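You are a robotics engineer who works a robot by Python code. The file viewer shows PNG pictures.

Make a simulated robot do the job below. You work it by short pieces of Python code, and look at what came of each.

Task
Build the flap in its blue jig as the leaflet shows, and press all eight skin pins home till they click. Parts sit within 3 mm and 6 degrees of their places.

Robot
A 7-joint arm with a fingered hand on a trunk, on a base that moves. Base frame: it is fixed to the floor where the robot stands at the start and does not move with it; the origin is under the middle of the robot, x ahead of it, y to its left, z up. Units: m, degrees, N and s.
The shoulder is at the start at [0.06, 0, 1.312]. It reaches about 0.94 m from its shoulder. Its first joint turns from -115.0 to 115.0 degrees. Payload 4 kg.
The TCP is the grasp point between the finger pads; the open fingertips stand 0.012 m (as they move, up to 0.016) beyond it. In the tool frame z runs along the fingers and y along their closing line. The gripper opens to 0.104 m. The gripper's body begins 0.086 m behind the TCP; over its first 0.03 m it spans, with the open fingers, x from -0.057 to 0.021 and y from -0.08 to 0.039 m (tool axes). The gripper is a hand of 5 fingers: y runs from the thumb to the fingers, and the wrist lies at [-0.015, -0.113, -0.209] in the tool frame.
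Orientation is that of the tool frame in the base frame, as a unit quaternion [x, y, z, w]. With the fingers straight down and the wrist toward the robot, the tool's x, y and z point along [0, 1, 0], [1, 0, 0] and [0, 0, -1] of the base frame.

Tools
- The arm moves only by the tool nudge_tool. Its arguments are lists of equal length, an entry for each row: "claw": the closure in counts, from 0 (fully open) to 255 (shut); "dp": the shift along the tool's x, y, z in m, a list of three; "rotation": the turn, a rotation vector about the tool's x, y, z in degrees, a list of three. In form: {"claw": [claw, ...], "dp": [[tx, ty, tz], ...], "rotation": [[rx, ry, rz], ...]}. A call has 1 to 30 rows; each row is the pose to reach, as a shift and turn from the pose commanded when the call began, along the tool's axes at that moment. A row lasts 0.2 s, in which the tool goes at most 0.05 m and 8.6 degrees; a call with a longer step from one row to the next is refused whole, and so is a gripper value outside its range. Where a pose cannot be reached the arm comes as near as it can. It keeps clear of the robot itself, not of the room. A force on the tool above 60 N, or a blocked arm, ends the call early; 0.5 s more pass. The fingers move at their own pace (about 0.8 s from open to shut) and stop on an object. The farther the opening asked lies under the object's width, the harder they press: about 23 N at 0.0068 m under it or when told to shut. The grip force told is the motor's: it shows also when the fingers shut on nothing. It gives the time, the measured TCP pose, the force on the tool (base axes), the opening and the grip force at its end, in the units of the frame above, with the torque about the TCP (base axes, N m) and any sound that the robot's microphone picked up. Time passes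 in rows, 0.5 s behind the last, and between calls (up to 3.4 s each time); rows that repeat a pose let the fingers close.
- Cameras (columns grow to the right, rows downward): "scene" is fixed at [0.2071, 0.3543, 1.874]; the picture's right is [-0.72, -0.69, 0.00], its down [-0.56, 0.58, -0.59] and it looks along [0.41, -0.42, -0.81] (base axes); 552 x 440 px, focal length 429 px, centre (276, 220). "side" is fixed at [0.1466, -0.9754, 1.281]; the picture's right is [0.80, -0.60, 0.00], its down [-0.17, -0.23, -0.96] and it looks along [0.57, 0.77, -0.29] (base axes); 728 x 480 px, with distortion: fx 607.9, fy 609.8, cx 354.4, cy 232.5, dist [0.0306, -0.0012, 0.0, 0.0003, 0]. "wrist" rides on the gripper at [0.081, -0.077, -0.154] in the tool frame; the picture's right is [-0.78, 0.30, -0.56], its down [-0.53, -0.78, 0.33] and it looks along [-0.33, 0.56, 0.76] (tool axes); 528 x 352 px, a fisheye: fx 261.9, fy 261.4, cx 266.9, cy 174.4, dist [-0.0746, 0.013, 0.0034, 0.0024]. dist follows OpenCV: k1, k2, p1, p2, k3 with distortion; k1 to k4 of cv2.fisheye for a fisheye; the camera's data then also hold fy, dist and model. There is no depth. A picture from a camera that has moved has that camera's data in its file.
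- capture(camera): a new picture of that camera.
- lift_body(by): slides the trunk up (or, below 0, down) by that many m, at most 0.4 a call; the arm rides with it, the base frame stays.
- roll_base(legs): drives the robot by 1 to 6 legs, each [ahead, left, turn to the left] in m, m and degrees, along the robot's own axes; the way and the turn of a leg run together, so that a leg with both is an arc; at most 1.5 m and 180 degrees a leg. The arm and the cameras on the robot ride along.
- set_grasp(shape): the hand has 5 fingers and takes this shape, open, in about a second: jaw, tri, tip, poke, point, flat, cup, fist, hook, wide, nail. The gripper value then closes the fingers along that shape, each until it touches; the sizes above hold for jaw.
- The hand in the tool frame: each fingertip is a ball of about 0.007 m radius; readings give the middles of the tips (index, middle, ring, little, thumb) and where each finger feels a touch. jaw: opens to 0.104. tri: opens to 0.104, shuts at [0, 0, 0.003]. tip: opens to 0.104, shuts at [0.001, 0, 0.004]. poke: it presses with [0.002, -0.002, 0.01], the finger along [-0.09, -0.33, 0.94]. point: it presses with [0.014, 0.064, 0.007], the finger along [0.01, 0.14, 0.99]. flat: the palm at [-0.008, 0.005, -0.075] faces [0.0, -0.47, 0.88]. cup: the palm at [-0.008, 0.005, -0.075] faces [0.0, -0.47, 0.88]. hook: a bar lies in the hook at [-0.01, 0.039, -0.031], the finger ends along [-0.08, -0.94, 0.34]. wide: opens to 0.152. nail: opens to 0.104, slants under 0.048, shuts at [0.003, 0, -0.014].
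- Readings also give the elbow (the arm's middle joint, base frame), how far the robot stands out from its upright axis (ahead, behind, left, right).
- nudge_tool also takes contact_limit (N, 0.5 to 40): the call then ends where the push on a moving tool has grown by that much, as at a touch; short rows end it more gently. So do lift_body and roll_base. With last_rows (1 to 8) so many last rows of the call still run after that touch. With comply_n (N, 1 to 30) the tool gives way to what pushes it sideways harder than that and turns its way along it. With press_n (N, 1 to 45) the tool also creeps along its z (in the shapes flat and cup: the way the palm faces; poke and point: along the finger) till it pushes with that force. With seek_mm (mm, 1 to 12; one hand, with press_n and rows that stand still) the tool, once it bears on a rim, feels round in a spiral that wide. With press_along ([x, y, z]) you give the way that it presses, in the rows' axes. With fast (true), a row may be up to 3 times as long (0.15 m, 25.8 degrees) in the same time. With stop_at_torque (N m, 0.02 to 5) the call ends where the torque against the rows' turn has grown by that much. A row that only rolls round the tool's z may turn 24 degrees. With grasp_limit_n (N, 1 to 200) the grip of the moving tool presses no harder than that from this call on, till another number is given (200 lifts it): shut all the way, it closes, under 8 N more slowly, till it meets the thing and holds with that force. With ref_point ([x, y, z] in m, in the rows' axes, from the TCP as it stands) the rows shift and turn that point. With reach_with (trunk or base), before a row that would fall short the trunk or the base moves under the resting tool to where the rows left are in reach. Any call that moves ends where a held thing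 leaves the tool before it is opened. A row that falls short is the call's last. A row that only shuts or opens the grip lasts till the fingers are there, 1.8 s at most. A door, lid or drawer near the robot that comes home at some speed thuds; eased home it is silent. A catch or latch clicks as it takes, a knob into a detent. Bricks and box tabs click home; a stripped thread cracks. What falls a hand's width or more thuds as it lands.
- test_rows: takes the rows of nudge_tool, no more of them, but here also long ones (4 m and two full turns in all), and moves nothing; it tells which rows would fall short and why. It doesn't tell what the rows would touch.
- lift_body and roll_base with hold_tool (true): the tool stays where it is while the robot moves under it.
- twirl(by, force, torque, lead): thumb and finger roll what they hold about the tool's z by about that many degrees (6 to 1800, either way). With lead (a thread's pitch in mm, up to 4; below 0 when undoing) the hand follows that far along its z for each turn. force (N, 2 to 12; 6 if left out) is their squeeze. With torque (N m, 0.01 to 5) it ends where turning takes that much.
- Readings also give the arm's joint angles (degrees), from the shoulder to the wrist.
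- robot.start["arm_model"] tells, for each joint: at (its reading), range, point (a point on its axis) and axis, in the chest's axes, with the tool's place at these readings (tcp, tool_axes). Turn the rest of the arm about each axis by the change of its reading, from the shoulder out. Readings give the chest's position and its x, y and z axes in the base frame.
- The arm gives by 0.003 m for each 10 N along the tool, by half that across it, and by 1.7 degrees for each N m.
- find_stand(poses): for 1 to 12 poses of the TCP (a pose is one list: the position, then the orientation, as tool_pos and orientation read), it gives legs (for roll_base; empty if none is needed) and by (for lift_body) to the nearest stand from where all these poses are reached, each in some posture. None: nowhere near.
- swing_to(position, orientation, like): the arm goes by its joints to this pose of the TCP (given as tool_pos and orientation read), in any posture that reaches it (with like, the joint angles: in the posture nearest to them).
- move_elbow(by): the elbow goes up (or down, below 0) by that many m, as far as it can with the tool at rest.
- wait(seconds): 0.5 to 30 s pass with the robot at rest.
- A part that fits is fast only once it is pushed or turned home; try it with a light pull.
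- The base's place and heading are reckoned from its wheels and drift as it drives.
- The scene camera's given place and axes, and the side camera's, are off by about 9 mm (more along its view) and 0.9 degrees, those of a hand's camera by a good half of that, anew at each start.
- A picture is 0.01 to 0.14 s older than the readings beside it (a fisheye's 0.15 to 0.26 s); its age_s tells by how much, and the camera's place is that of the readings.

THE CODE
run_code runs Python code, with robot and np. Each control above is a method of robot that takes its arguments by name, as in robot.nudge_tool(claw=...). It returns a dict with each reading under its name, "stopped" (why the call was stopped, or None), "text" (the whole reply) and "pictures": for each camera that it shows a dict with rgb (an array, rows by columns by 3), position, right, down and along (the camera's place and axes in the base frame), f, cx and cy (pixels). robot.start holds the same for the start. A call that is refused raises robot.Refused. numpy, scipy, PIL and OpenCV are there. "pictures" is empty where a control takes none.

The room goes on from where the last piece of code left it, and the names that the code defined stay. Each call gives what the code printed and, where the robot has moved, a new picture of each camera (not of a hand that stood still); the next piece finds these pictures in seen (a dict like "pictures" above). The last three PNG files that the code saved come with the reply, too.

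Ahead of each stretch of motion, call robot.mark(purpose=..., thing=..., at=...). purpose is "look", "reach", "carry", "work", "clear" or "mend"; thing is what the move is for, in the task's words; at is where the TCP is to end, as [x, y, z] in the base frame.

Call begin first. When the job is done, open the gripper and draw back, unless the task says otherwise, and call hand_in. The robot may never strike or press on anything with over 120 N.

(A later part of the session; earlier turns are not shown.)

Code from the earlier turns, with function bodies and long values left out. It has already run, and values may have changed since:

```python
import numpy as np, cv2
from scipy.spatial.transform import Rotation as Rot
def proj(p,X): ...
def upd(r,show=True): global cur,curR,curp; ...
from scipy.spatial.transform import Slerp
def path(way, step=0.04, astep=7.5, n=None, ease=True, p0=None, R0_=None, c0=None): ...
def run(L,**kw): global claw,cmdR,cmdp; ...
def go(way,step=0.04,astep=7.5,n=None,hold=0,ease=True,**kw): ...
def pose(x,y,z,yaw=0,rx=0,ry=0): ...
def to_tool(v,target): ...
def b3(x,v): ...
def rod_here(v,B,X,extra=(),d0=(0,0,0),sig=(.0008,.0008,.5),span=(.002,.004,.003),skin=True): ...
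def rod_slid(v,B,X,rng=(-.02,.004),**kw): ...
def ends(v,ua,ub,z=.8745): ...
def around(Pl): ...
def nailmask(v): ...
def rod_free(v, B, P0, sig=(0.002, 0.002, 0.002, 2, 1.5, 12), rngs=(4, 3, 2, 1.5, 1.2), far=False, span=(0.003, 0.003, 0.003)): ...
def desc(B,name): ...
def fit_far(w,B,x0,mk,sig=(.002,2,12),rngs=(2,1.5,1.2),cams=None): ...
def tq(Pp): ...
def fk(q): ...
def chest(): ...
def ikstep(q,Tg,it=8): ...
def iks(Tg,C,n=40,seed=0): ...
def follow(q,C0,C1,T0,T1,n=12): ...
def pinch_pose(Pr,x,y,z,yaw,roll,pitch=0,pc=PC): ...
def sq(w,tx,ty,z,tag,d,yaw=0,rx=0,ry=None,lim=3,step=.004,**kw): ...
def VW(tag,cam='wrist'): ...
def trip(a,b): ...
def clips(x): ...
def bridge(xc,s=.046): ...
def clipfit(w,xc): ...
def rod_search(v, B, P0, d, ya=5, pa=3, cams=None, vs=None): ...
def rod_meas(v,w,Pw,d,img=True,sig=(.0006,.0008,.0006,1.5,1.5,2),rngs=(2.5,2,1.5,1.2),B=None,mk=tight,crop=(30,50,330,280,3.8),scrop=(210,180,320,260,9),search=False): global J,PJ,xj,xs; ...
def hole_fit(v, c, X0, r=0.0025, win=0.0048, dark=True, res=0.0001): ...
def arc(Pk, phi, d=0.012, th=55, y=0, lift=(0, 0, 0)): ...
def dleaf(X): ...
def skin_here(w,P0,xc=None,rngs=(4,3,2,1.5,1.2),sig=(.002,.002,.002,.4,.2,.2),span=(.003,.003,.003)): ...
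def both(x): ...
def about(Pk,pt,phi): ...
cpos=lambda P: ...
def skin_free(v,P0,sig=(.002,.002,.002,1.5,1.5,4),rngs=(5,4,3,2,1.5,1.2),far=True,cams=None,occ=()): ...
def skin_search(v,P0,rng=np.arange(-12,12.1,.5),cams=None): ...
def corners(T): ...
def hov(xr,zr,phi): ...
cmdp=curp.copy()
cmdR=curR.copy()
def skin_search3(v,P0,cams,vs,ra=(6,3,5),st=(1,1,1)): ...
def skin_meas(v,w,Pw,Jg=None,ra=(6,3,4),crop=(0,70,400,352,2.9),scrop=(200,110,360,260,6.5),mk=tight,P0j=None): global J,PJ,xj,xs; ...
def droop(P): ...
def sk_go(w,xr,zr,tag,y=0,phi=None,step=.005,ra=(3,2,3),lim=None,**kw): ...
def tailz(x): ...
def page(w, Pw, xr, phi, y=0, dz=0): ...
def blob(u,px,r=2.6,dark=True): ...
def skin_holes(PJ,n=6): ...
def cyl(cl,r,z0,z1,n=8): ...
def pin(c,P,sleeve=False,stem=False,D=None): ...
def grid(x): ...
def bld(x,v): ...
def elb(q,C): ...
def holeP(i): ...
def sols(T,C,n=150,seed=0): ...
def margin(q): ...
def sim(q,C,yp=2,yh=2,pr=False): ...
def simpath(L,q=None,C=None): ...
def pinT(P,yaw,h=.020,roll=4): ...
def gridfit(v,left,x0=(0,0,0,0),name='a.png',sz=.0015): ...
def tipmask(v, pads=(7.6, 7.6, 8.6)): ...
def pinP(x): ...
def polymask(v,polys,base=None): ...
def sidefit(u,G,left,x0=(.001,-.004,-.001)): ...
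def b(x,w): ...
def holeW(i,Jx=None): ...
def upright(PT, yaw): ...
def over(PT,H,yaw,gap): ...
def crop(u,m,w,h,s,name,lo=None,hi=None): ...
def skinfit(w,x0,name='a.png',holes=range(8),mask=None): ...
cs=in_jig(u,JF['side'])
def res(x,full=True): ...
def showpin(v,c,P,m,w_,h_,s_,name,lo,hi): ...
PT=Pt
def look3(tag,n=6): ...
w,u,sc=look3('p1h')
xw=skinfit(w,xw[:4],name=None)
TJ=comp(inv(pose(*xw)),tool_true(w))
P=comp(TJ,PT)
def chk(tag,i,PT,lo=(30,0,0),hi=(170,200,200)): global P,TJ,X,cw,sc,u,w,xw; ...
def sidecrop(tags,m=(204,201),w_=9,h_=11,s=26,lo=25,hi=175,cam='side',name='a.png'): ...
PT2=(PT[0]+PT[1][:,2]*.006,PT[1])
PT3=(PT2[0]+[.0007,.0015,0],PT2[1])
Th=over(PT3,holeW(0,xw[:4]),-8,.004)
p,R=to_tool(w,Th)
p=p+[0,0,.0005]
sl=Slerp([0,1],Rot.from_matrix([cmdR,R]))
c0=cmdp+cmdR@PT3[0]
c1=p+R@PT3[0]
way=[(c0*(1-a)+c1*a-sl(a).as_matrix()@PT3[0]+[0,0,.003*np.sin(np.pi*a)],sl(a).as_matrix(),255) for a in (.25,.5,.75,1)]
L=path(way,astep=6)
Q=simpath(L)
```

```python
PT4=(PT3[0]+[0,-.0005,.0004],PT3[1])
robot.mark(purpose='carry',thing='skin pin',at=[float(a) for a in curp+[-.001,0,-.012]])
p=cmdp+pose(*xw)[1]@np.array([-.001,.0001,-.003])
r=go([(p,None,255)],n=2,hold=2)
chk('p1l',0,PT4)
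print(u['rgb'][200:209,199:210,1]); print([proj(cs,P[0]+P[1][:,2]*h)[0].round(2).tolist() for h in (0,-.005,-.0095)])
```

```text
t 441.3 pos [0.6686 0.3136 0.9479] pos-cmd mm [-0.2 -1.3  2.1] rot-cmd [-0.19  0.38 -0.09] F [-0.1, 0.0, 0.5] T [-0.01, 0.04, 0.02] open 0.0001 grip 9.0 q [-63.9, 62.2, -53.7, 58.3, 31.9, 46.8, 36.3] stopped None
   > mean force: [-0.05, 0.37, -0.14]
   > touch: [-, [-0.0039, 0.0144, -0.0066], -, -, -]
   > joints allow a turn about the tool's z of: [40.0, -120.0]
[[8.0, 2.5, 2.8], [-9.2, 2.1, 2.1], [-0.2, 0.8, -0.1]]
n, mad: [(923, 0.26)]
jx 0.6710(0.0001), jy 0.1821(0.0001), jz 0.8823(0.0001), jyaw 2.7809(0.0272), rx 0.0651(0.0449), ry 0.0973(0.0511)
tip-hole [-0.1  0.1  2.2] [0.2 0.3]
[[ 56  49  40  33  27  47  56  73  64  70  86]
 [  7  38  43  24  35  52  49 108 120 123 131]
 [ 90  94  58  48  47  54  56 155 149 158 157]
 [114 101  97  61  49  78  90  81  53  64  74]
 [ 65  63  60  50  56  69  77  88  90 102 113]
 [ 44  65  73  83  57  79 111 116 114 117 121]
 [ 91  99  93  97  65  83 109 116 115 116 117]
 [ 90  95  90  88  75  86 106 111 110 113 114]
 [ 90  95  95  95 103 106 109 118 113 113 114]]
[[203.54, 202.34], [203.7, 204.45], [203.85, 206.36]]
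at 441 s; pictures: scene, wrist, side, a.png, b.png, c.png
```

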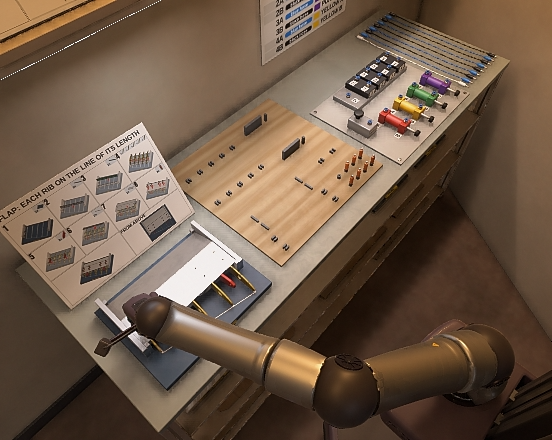

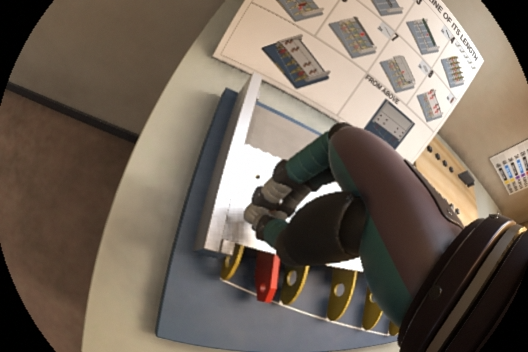

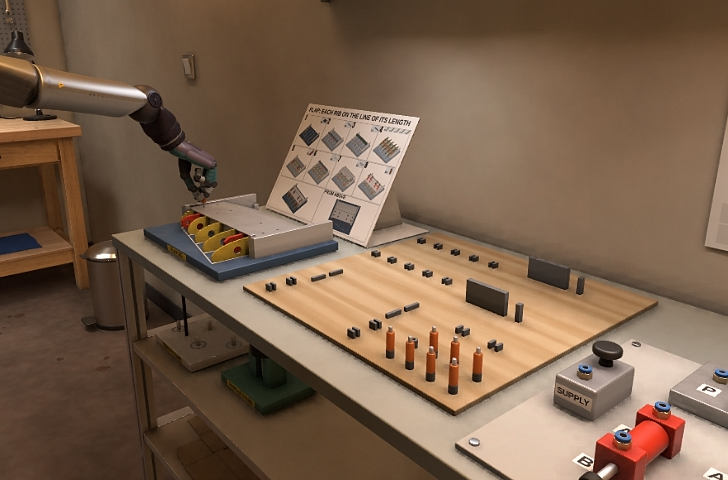

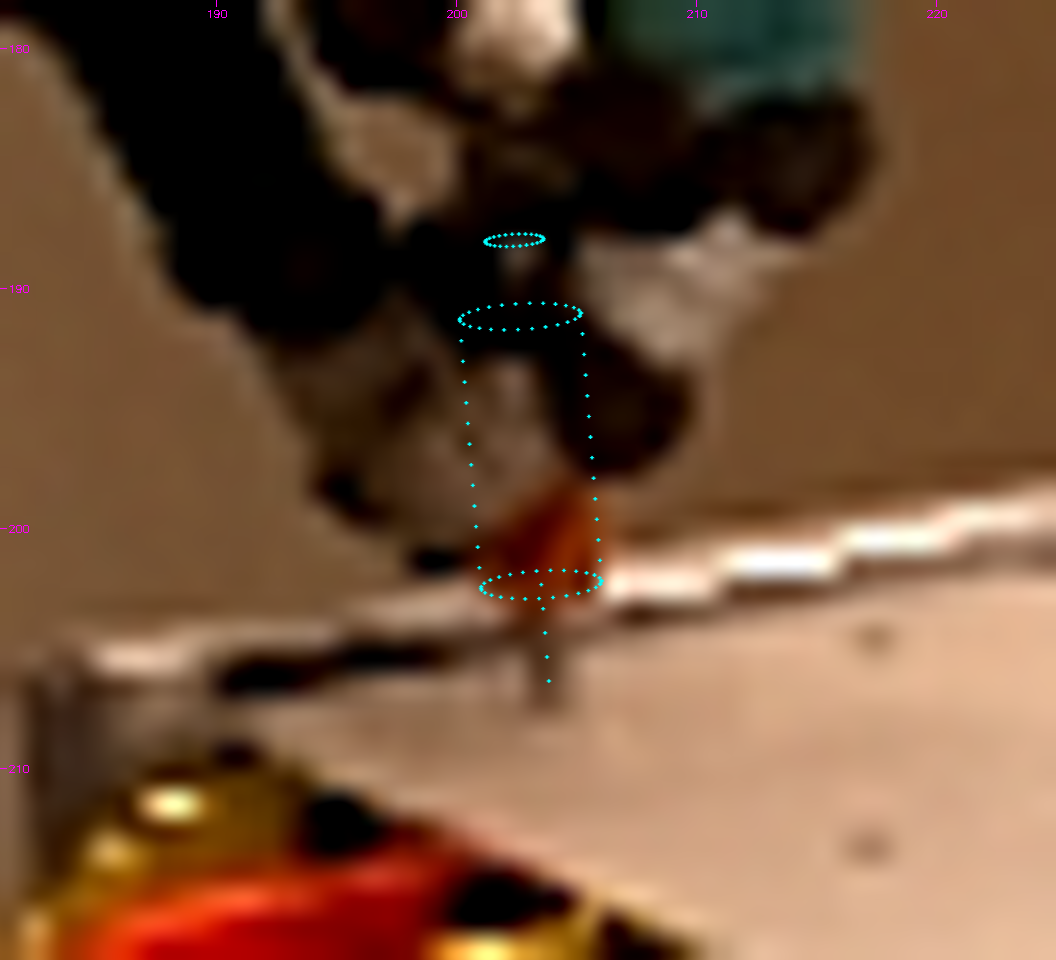

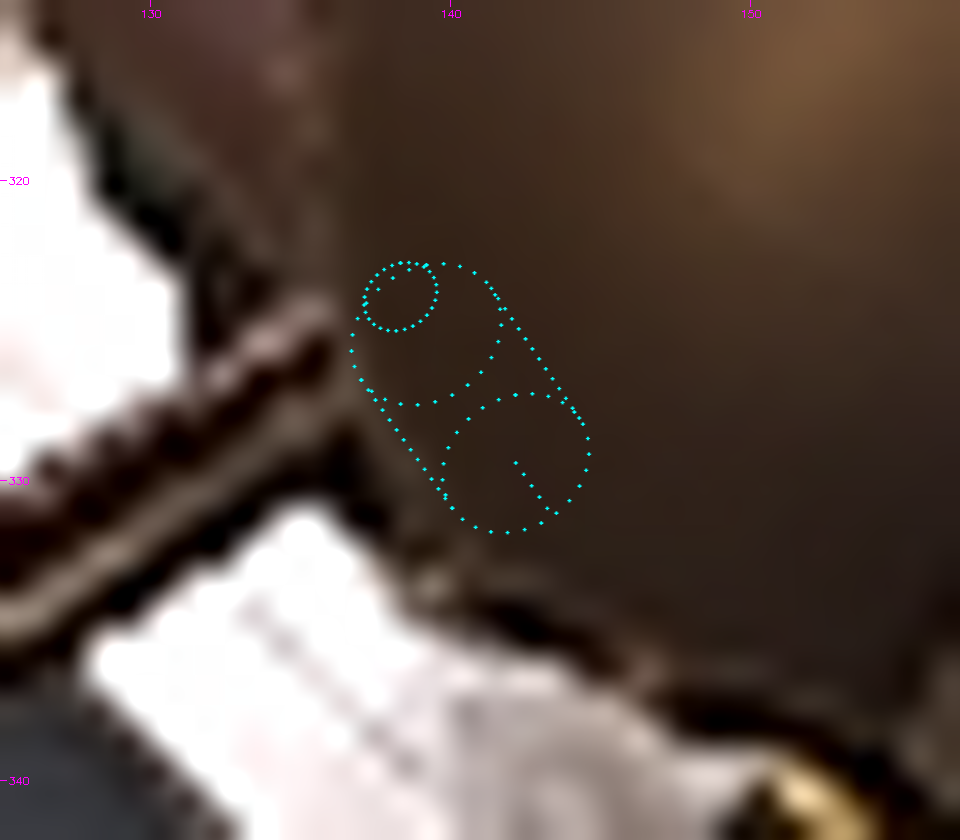

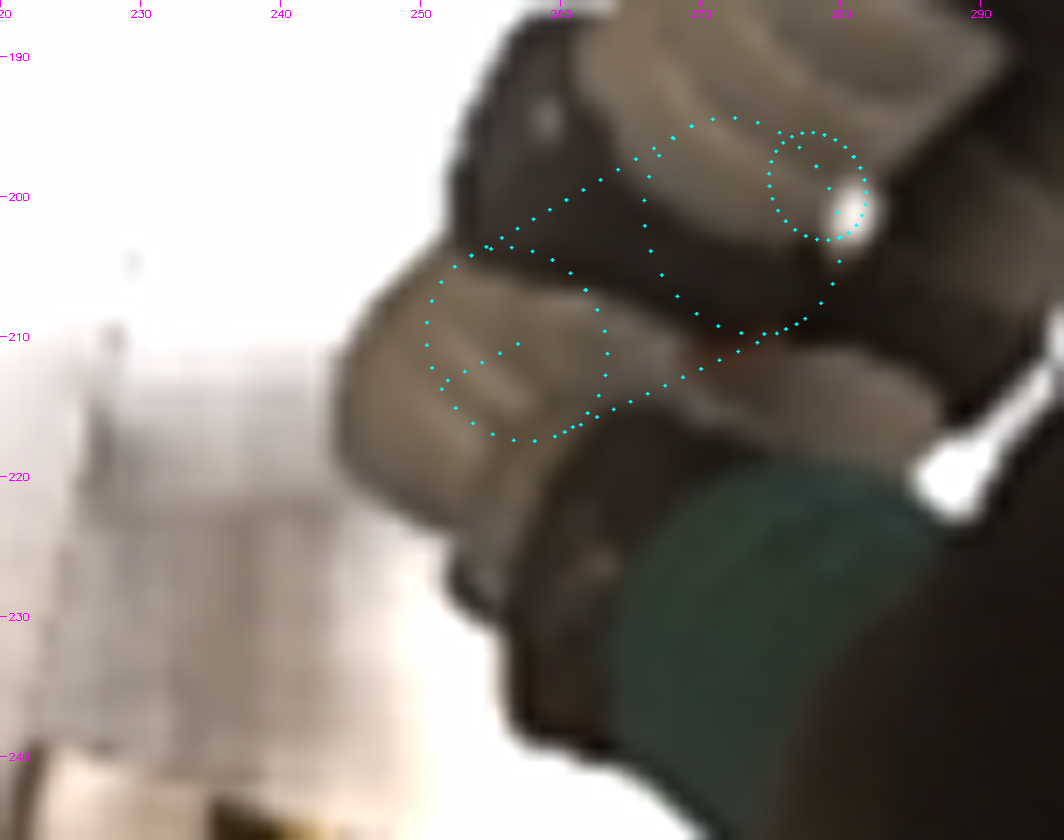

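```python
p=cmdp.copy(); z0=curp[2]
r=run([(p+[0,0,-.001*k],cmdR,255) for k in (1.5,3,4.5,6)],contact_limit=3)
chk('p1m',0,PT4)
print(u['rgb'][200:209,199:210,1]); print([proj(cs,P[0]+P[1][:,2]*h)[0].round(2).tolist() for h in (0,-.005,-.0095)])
```

```text
t 442.9 pos [0.6686 0.3134 0.9424] pos-cmd mm [0. 0. 0.] rot-cmd [-0.19  0.38 -0.09] F [1.2, 0.2, 0.0] T [0.01, -0.04, 0.04] open 0.0001 grip 8.8 q [-63.8, 62.5, -53.5, 58.5, 31.9, 46.4, 36.4] stopped stopped in row 4: the force on the tool changed by as much as was asked; the commanded pose now lies on the row's line, as far along as the tool got
   > touch: [-, [-0.0036, 0.0157, -0.0063], -, -, -]
   > joints allow a turn about the tool's z of: [40.0, -120.0]
   > stopped in row 4: the force on the tool changed by as much as was asked; the commanded pose now lies on the row's line, as far along as the tool got
[[8.0, 2.5, 2.8], [-9.2, 2.1, 2.1], [-0.2, 0.8, -0.1]]
n, mad: [(905, 0.24)]
jx 0.6712(0.0001), jy 0.1824(0.0001), jz 0.8818(0.0001), jyaw 2.7480(0.0271), rx 0.1469(0.0433), ry 0.0412(0.0497)
tip-hole [ 0.1 -0.1 -2.1] [0.2 0.3]
[[ 64  65  65  56  51  37  43  76  72  77  88]
 [ 48  48  51  43  20  30  38 107 118 121 130]
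 [ 31  38  29  22  22  36  44 154 147 154 154]
 [ 48  52  28  21  31  43  44  86  54  61  68]
 [ 67  65  37  29  35  54  70  89  91 102 111]
 [ 50  64  73  72  43  73 110 113 115 116 117]
 [ 89  92  88  82  37  66 108 108 111 110 116]
 [ 86  93  88  84  61  77 105 107 106 108 113]
 [ 85  91  90  93  98 101 104 110 111 111 114]]
[[203.78, 204.18], [203.95, 206.3], [204.1, 208.2]]
at 443 s; pictures: scene, wrist, side, a.png, b.png, c.png
```

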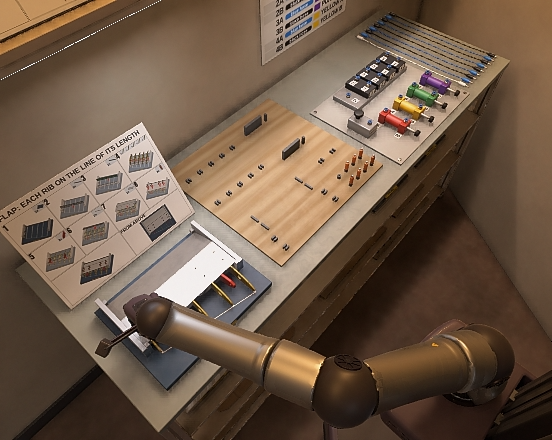

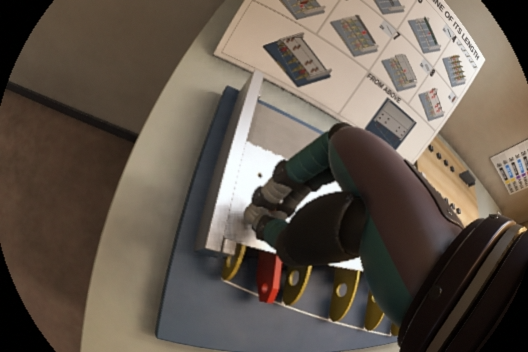

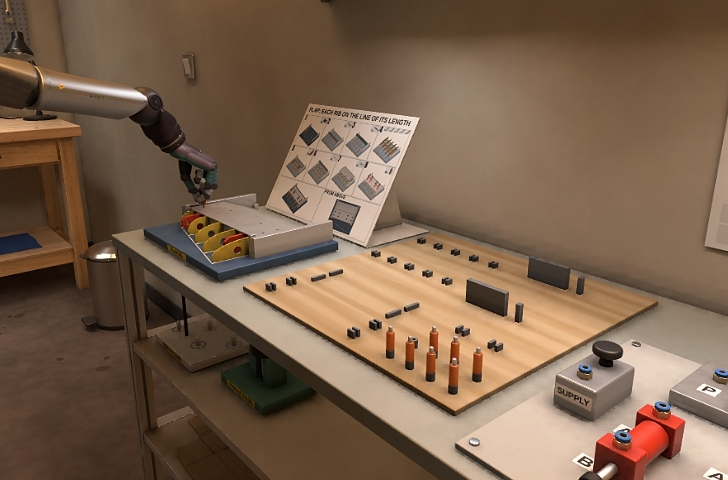

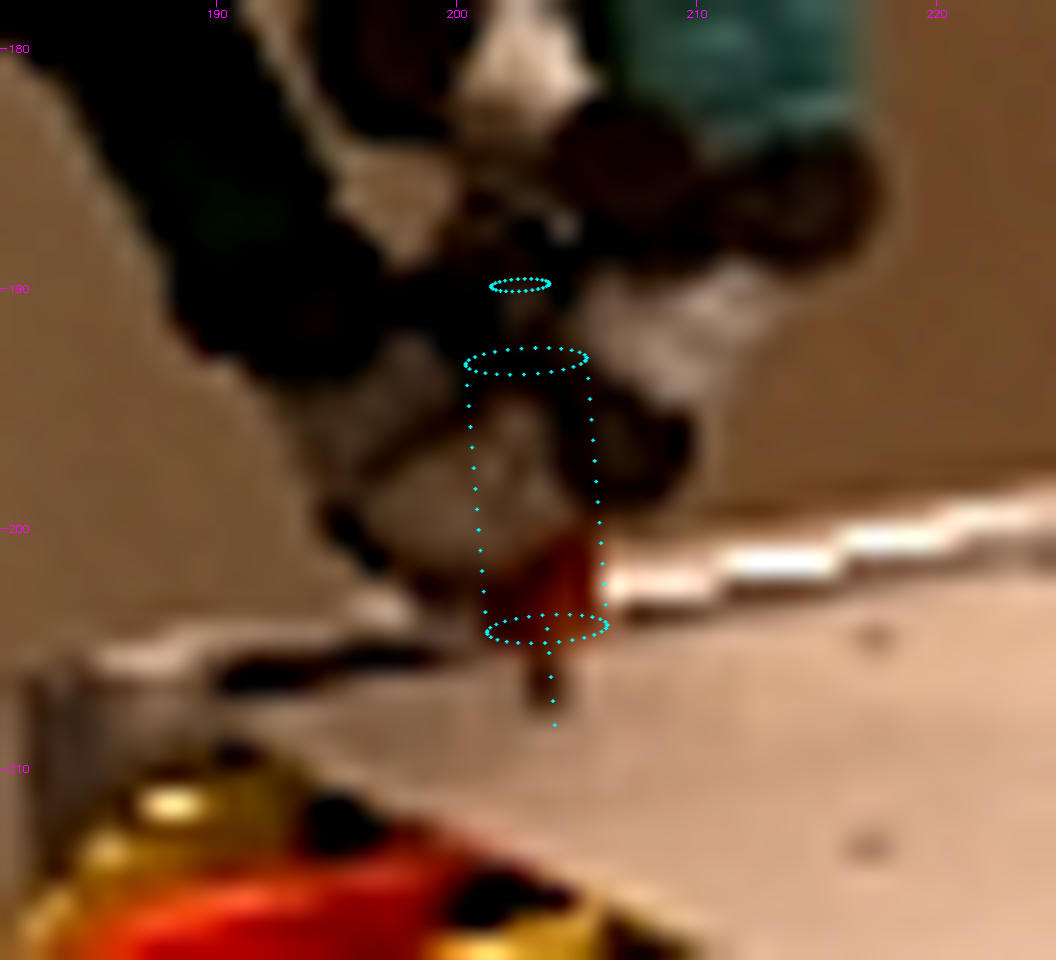

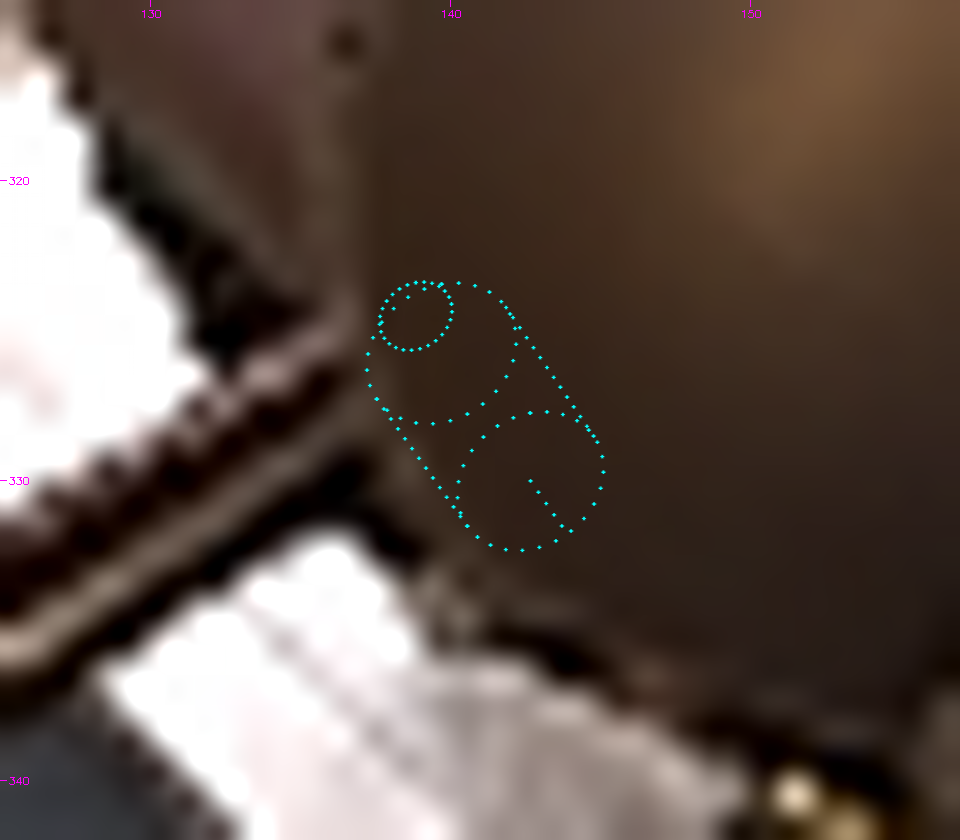

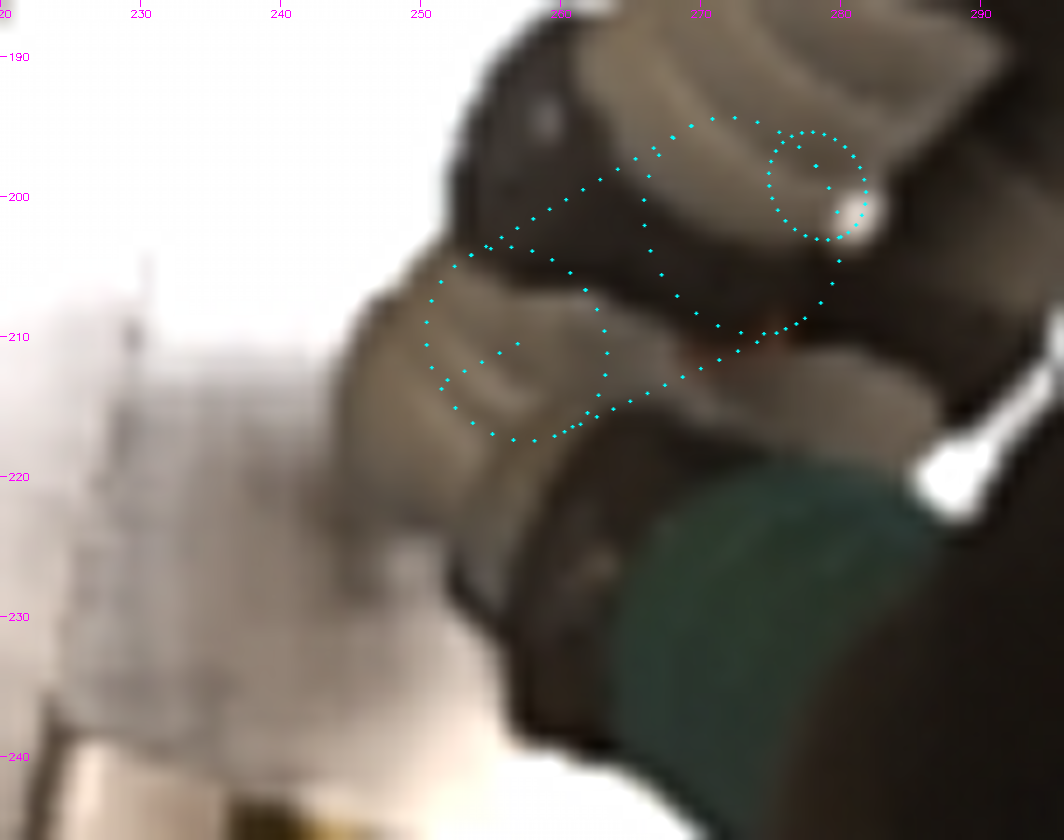

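```python
robot.mark(purpose='work',thing='skin pin',at=[float(a) for a in curp+[0,0,-.007]])
p=cmdp.copy(); z0=curp[2]
r=run([(p+[0,0,-.001*k],cmdR,255) for k in (2,4)],contact_limit=14)
chk('p1n',0,PT4)
print(u['rgb'][200:209,199:210,1]); print([proj(cs,P[0]+P[1][:,2]*h)[0].round(2).tolist() for h in (0,-.005,-.0095)])
```

```text
t 443.8 pos [0.669  0.3142 0.9403] pos-cmd mm [0.4 0.8 1.9] rot-cmd [ 0.12  0.03 -0.04] F [0.1, 0.2, 4.9] T [-0.01, -0.02, -0.01] open 0.0001 grip 9.0 q [-63.8, 62.8, -53.4, 58.6, 31.9, 46.0, 36.5] stopped None
   > touch: [[0.0068, 0.0074, -0.0033], [-0.005, 0.0083, 0.0002], -, -, -]
   > joints allow a turn about the tool's z of: [40.0, -120.0]
[[8.0, 2.5, 2.8], [-9.2, 2.1, 2.1], [-0.2, 0.8, -0.1]]
n, mad: [(932, 0.26)]
jx 0.6699(0.0001), jy 0.1818(0.0001), jz 0.8820(0.0001), jyaw 2.6774(0.0265), rx 0.1288(0.0429), ry 0.0462(0.0506)
tip-hole [ 0.5 -0.  -3.5] [0.1 0.2]
[[ 64  71  66  65  67  63  44  53  49  64  88]
 [ 65  69  67  65  48  26  35 105 118 120 130]
 [ 49  54  54  43  25  26  35 151 143 149 148]
 [ 34  35  37  17  18  34  44  83  49  58  65]
 [ 22  18  28  18  25  39  45  85  89  98 108]
 [ 49  63  75  67  39  54  92 110 113 114 117]
 [ 91  90  91  82  37  66 103 107 109 111 112]
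 [ 84  92  77  81  58  77 100 104 105 105 108]
 [ 84  92  89  90 100  98 101 106 105 106 111]]
[[203.97, 204.73], [204.14, 206.84], [204.29, 208.74]]
at 444 s; pictures: scene, wrist, side, a.png, b.png, c.png
```

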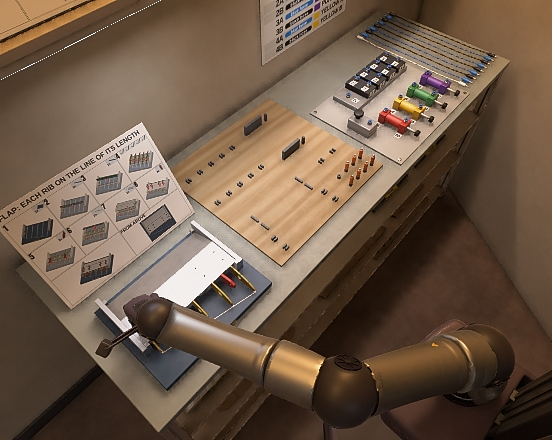

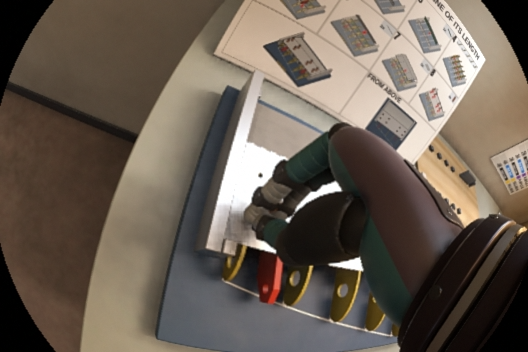

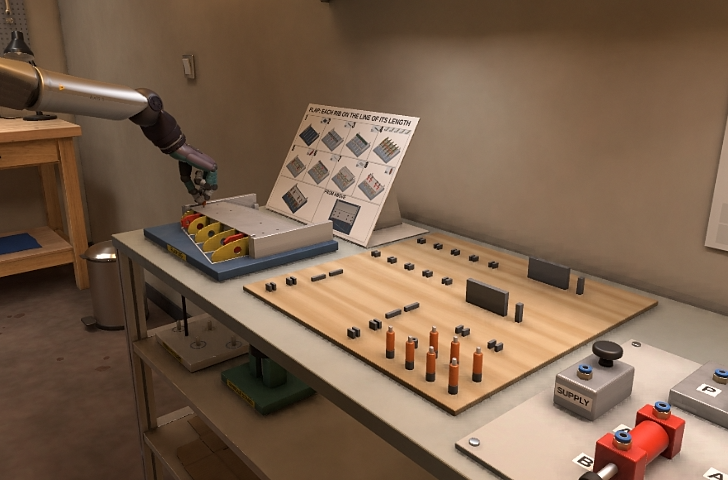

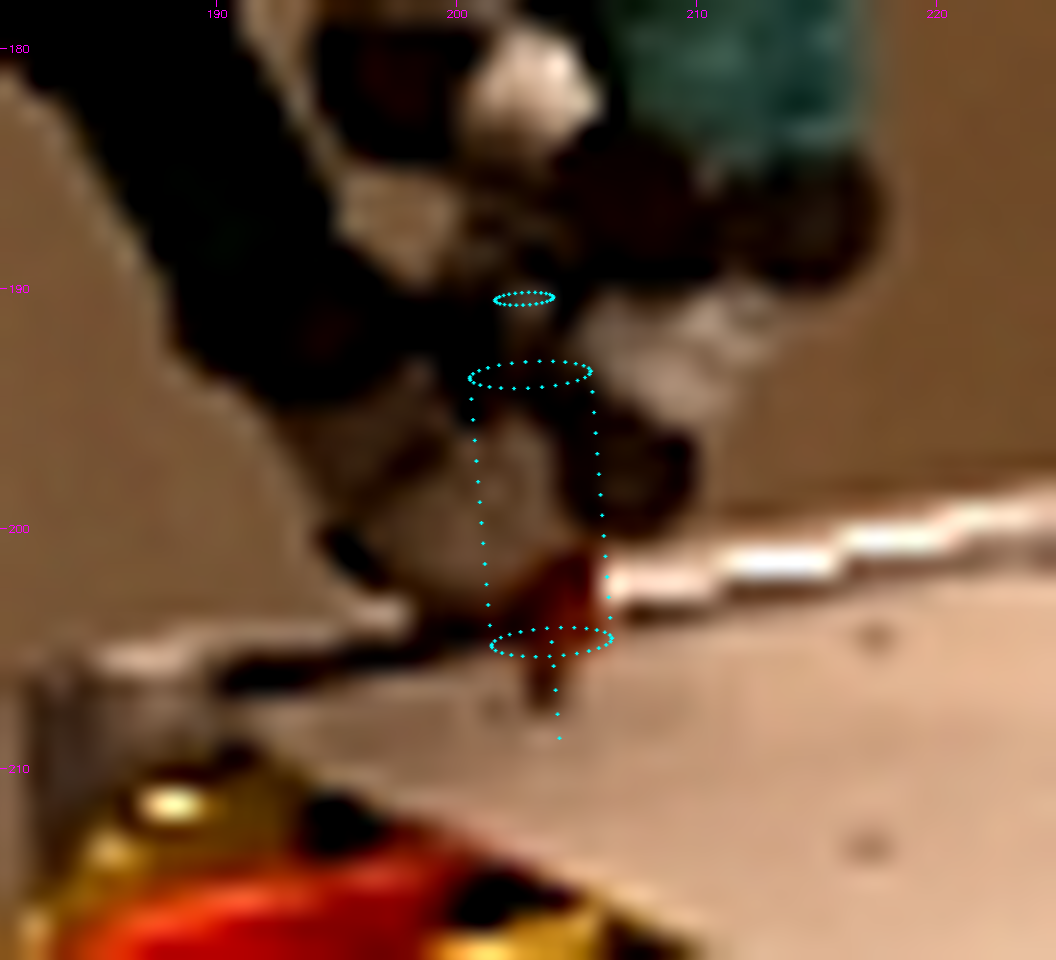

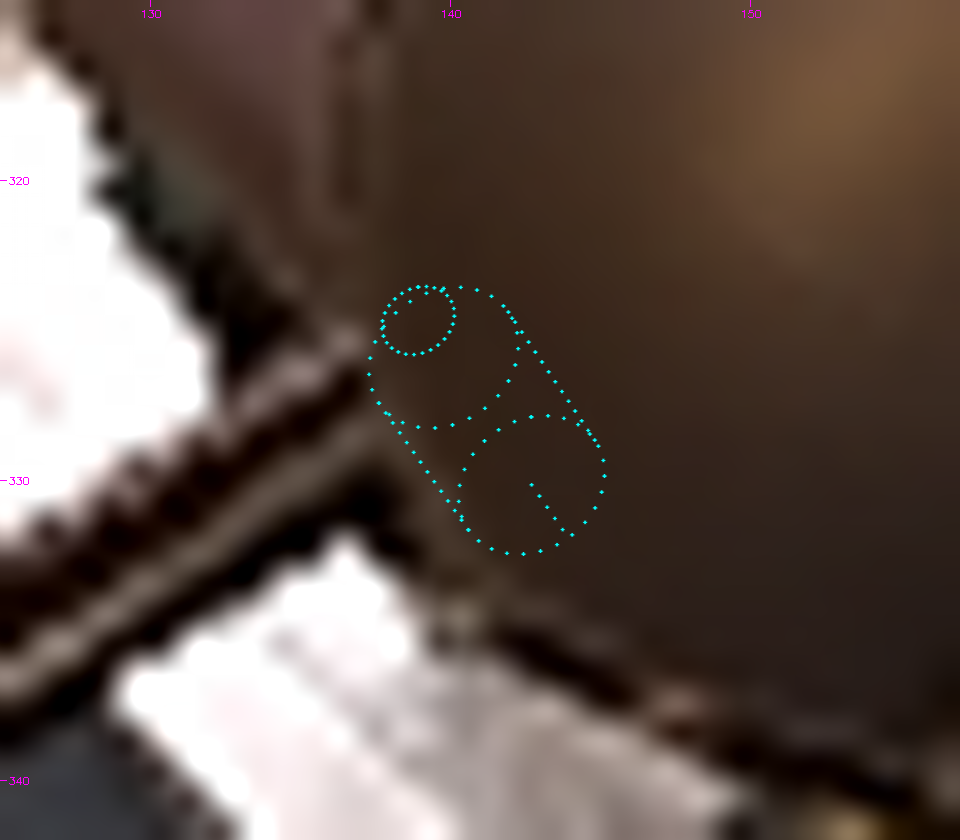

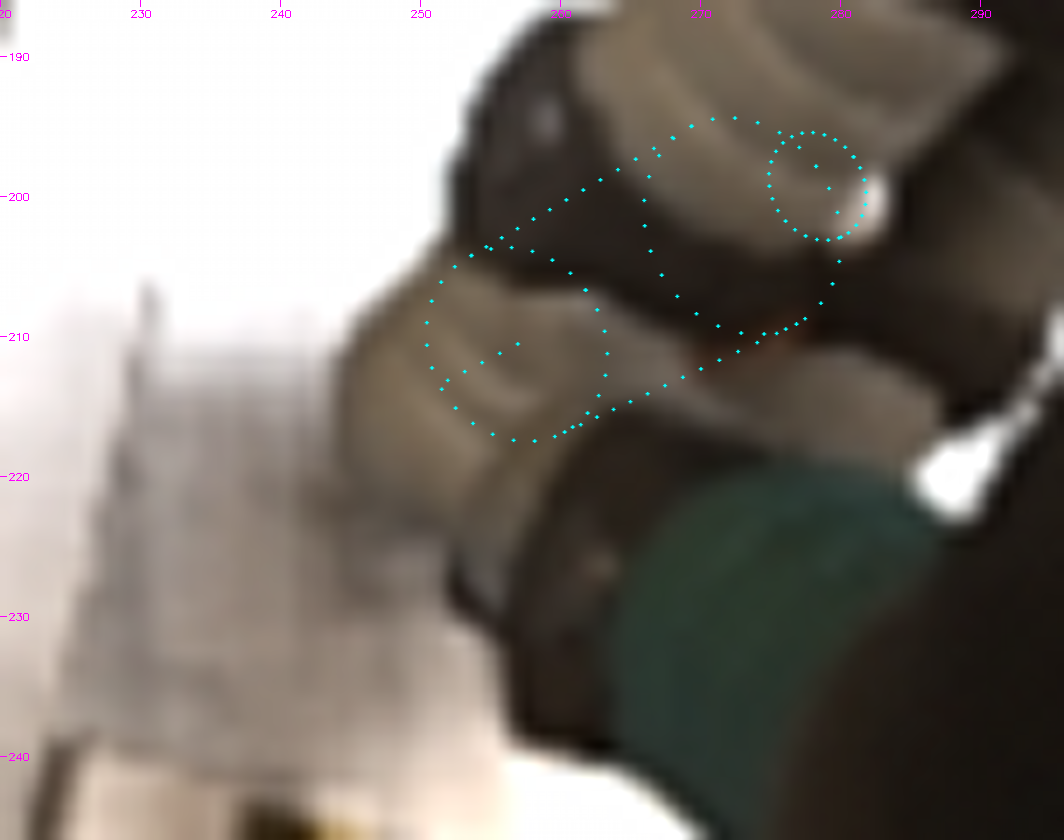

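```python
p=cmdp.copy(); z0=curp[2]
r=run([(p+[-.0002,0,-.001*k],cmdR,255) for k in (1.5,3)],contact_limit=14)
chk('p1o',0,PT4)
print(u['rgb'][200:209,199:210,1]); print([proj(cs,P[0]+P[1][:,2]*h)[0].round(2).tolist() for h in (0,-.005,-.0095)])
```

```text
t 444.7 pos [0.6695 0.3142 0.9394] pos-cmd mm [1.1 0.8 4. ] rot-cmd [-0.05  0.04  0.05] F [-0.9, -0.3, 5.7] T [0.0, -0.06, -0.02] open 0.0001 grip 9.0 q [-63.8, 62.9, -53.4, 58.6, 31.9, 45.7, 36.6] stopped None
   > touch: [[0.0071, 0.0123, -0.0101], [-0.0047, 0.0063, 0.0], -, -, -]
   > joints allow a turn about the tool's z of: [40.0, -120.0]
[[8.0, 2.5, 2.8], [-9.2, 2.1, 2.1], [-0.2, 0.8, -0.1]]
n, mad: [(890, 0.22)]
jx 0.6701(0.0001), jy 0.1816(0.0001), jz 0.8804(0.0001), jyaw 2.7200(0.0267), rx 0.1640(0.0428), ry 0.0237(0.0497)
tip-hole [ 1.3  0.3 -5.1] [-0.   0.3]
[[ 70  79  67  72  75  60  31  19  22  43  84]
 [ 68  72  73  57  66  51  30 105 117 119 129]
 [ 51  53  59  53  40  22  27 152 144 149 146]
 [ 38  36  40  31  19  25  34  81  51  57  66]
 [ 25  20  40  15  20  33  43  82  90  99 109]
 [ 47  60  75  30  25  46  78 111 113 115 116]
 [ 90  89  92  79  31  69 104 107 109 111 111]
 [ 83  82  79  80  55  77  99 102 104 104 107]
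 [ 83  91  85  85  97 100 101 100 100 103 110]]
[[204.27, 205.32], [204.44, 207.43], [204.6, 209.32]]
at 445 s; pictures: scene, wrist, side, a.png, b.png, c.png
```

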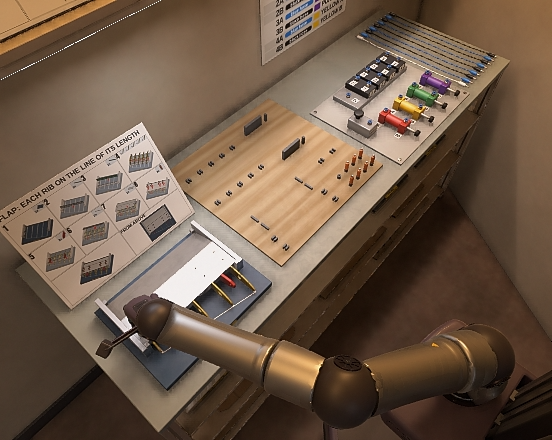

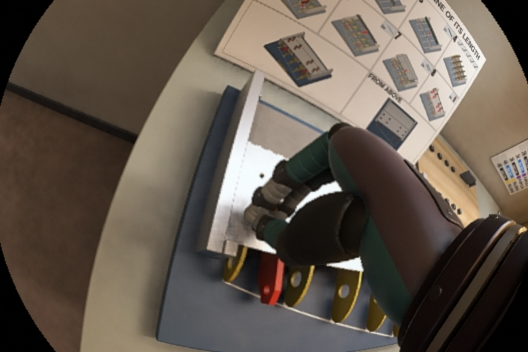

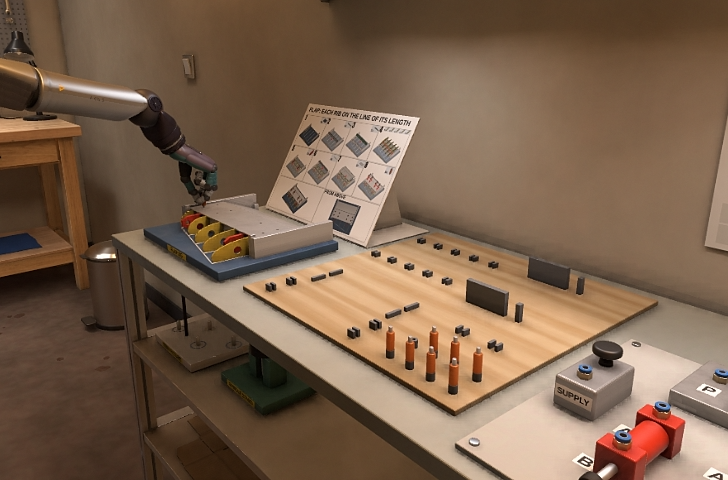

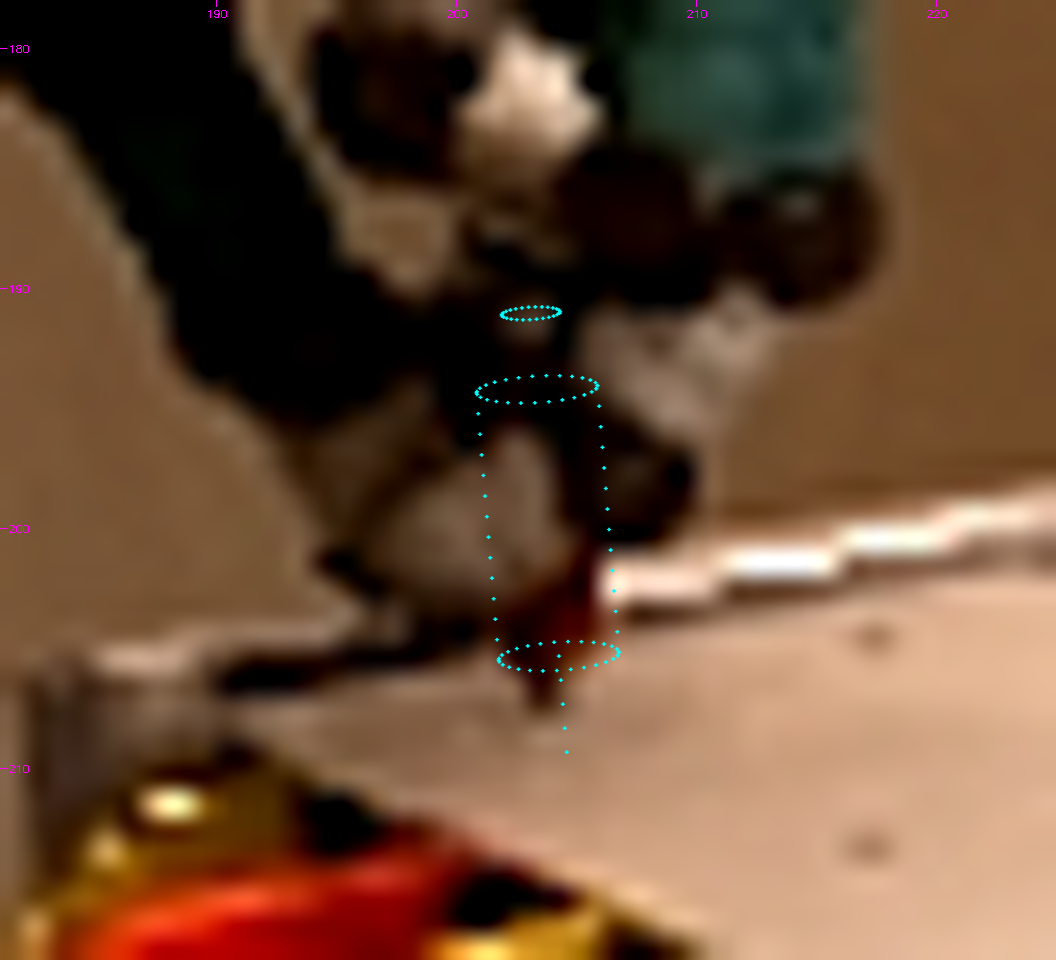

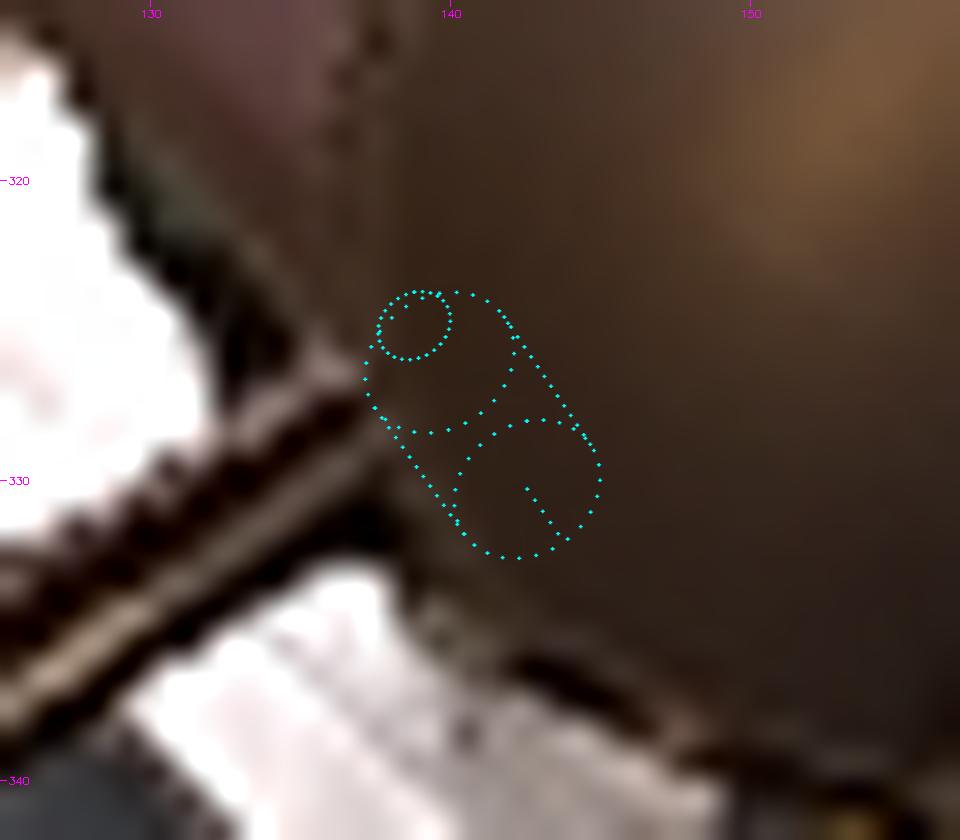

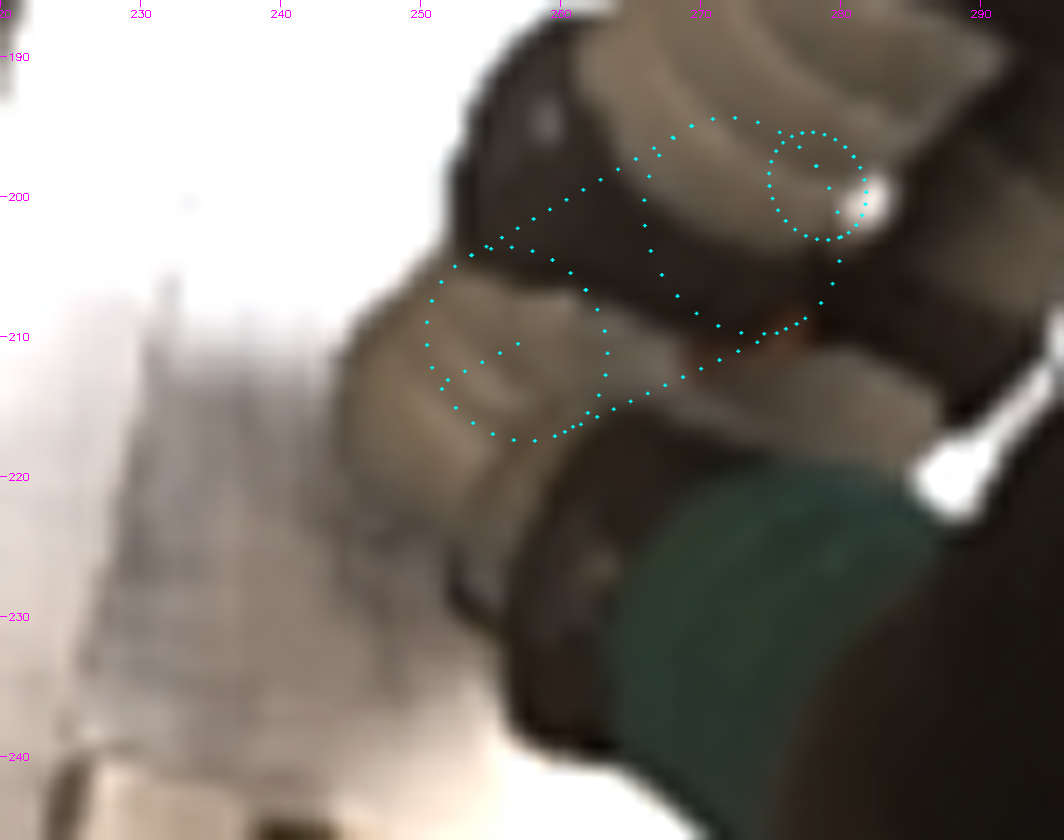

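```python
p=cmdp.copy(); z0=curp[2]
r=run([(p+[-.0015*min(k/3,1),-.0003,-.001*k],cmdR,255) for k in (1.5,3,4.5,6)],contact_limit=12)
chk('p1p',0,PT4)
print(u['rgb'][200:209,199:210,1]); print([proj(cs,P[0]+P[1][:,2]*h)[0].round(2).tolist() for h in (0,-.005,-.0095)])
```

```text
t 446.1 pos [0.6674 0.3152 0.9306] pos-cmd mm [0.5 2.1 1.2] rot-cmd [ 0.03 -0.05  0.05] F [-0.2, 0.2, 2.1] T [-0.07, 0.01, -0.01] open 0.0001 grip 9.2 q [-64.2, 63.2, -53.0, 59.6, 32.0, 44.7, 36.5] stopped None
   > touch: [[0.0074, 0.0141, -0.0127], [-0.0038, 0.0168, -0.0068], -, -, -]
   > joints allow a turn about the tool's z of: [50.0, -120.0]
   > heard: snap
[[8.1, 2.3, 2.6], [-8.4, 1.0, 2.4], [0.1, 2.6, -0.6]]
n, mad: [(934, 0.24)]
jx 0.6697(0.0001), jy 0.1821(0.0001), jz 0.8815(0.0001), jyaw 2.7385(0.0261), rx 0.1323(0.0399), ry 0.1409(0.0482)
tip-hole [ -2.3   0.6 -13.9] [0.1 0.3]
[[ 27  43  65  52  14  28  27  27  38  49  84]
 [ 50  52  61  55  27  32  39  36  26  40 121]
 [ 52  57  56  52  26  26  37  35  25  33 143]
 [ 58  57  55  55  40  21  27  24  21  56  80]
 [ 62  54  54  50  46  30  19  44  72 105 114]
 [ 62  56  46  53  38  24  22  89 118 115 115]
 [ 53  52  45  36  18  18  19  76 113 108 110]
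 [ 35  44  52  24  24  25  28  82 104 105 109]
 [ 32  58  71  73  79  83  95  99 105 103 105]]
[[203.06, 209.28], [203.24, 211.39], [203.39, 213.28]]
at 446 s; pictures: scene, wrist, side, a.png, b.png, c.png
```

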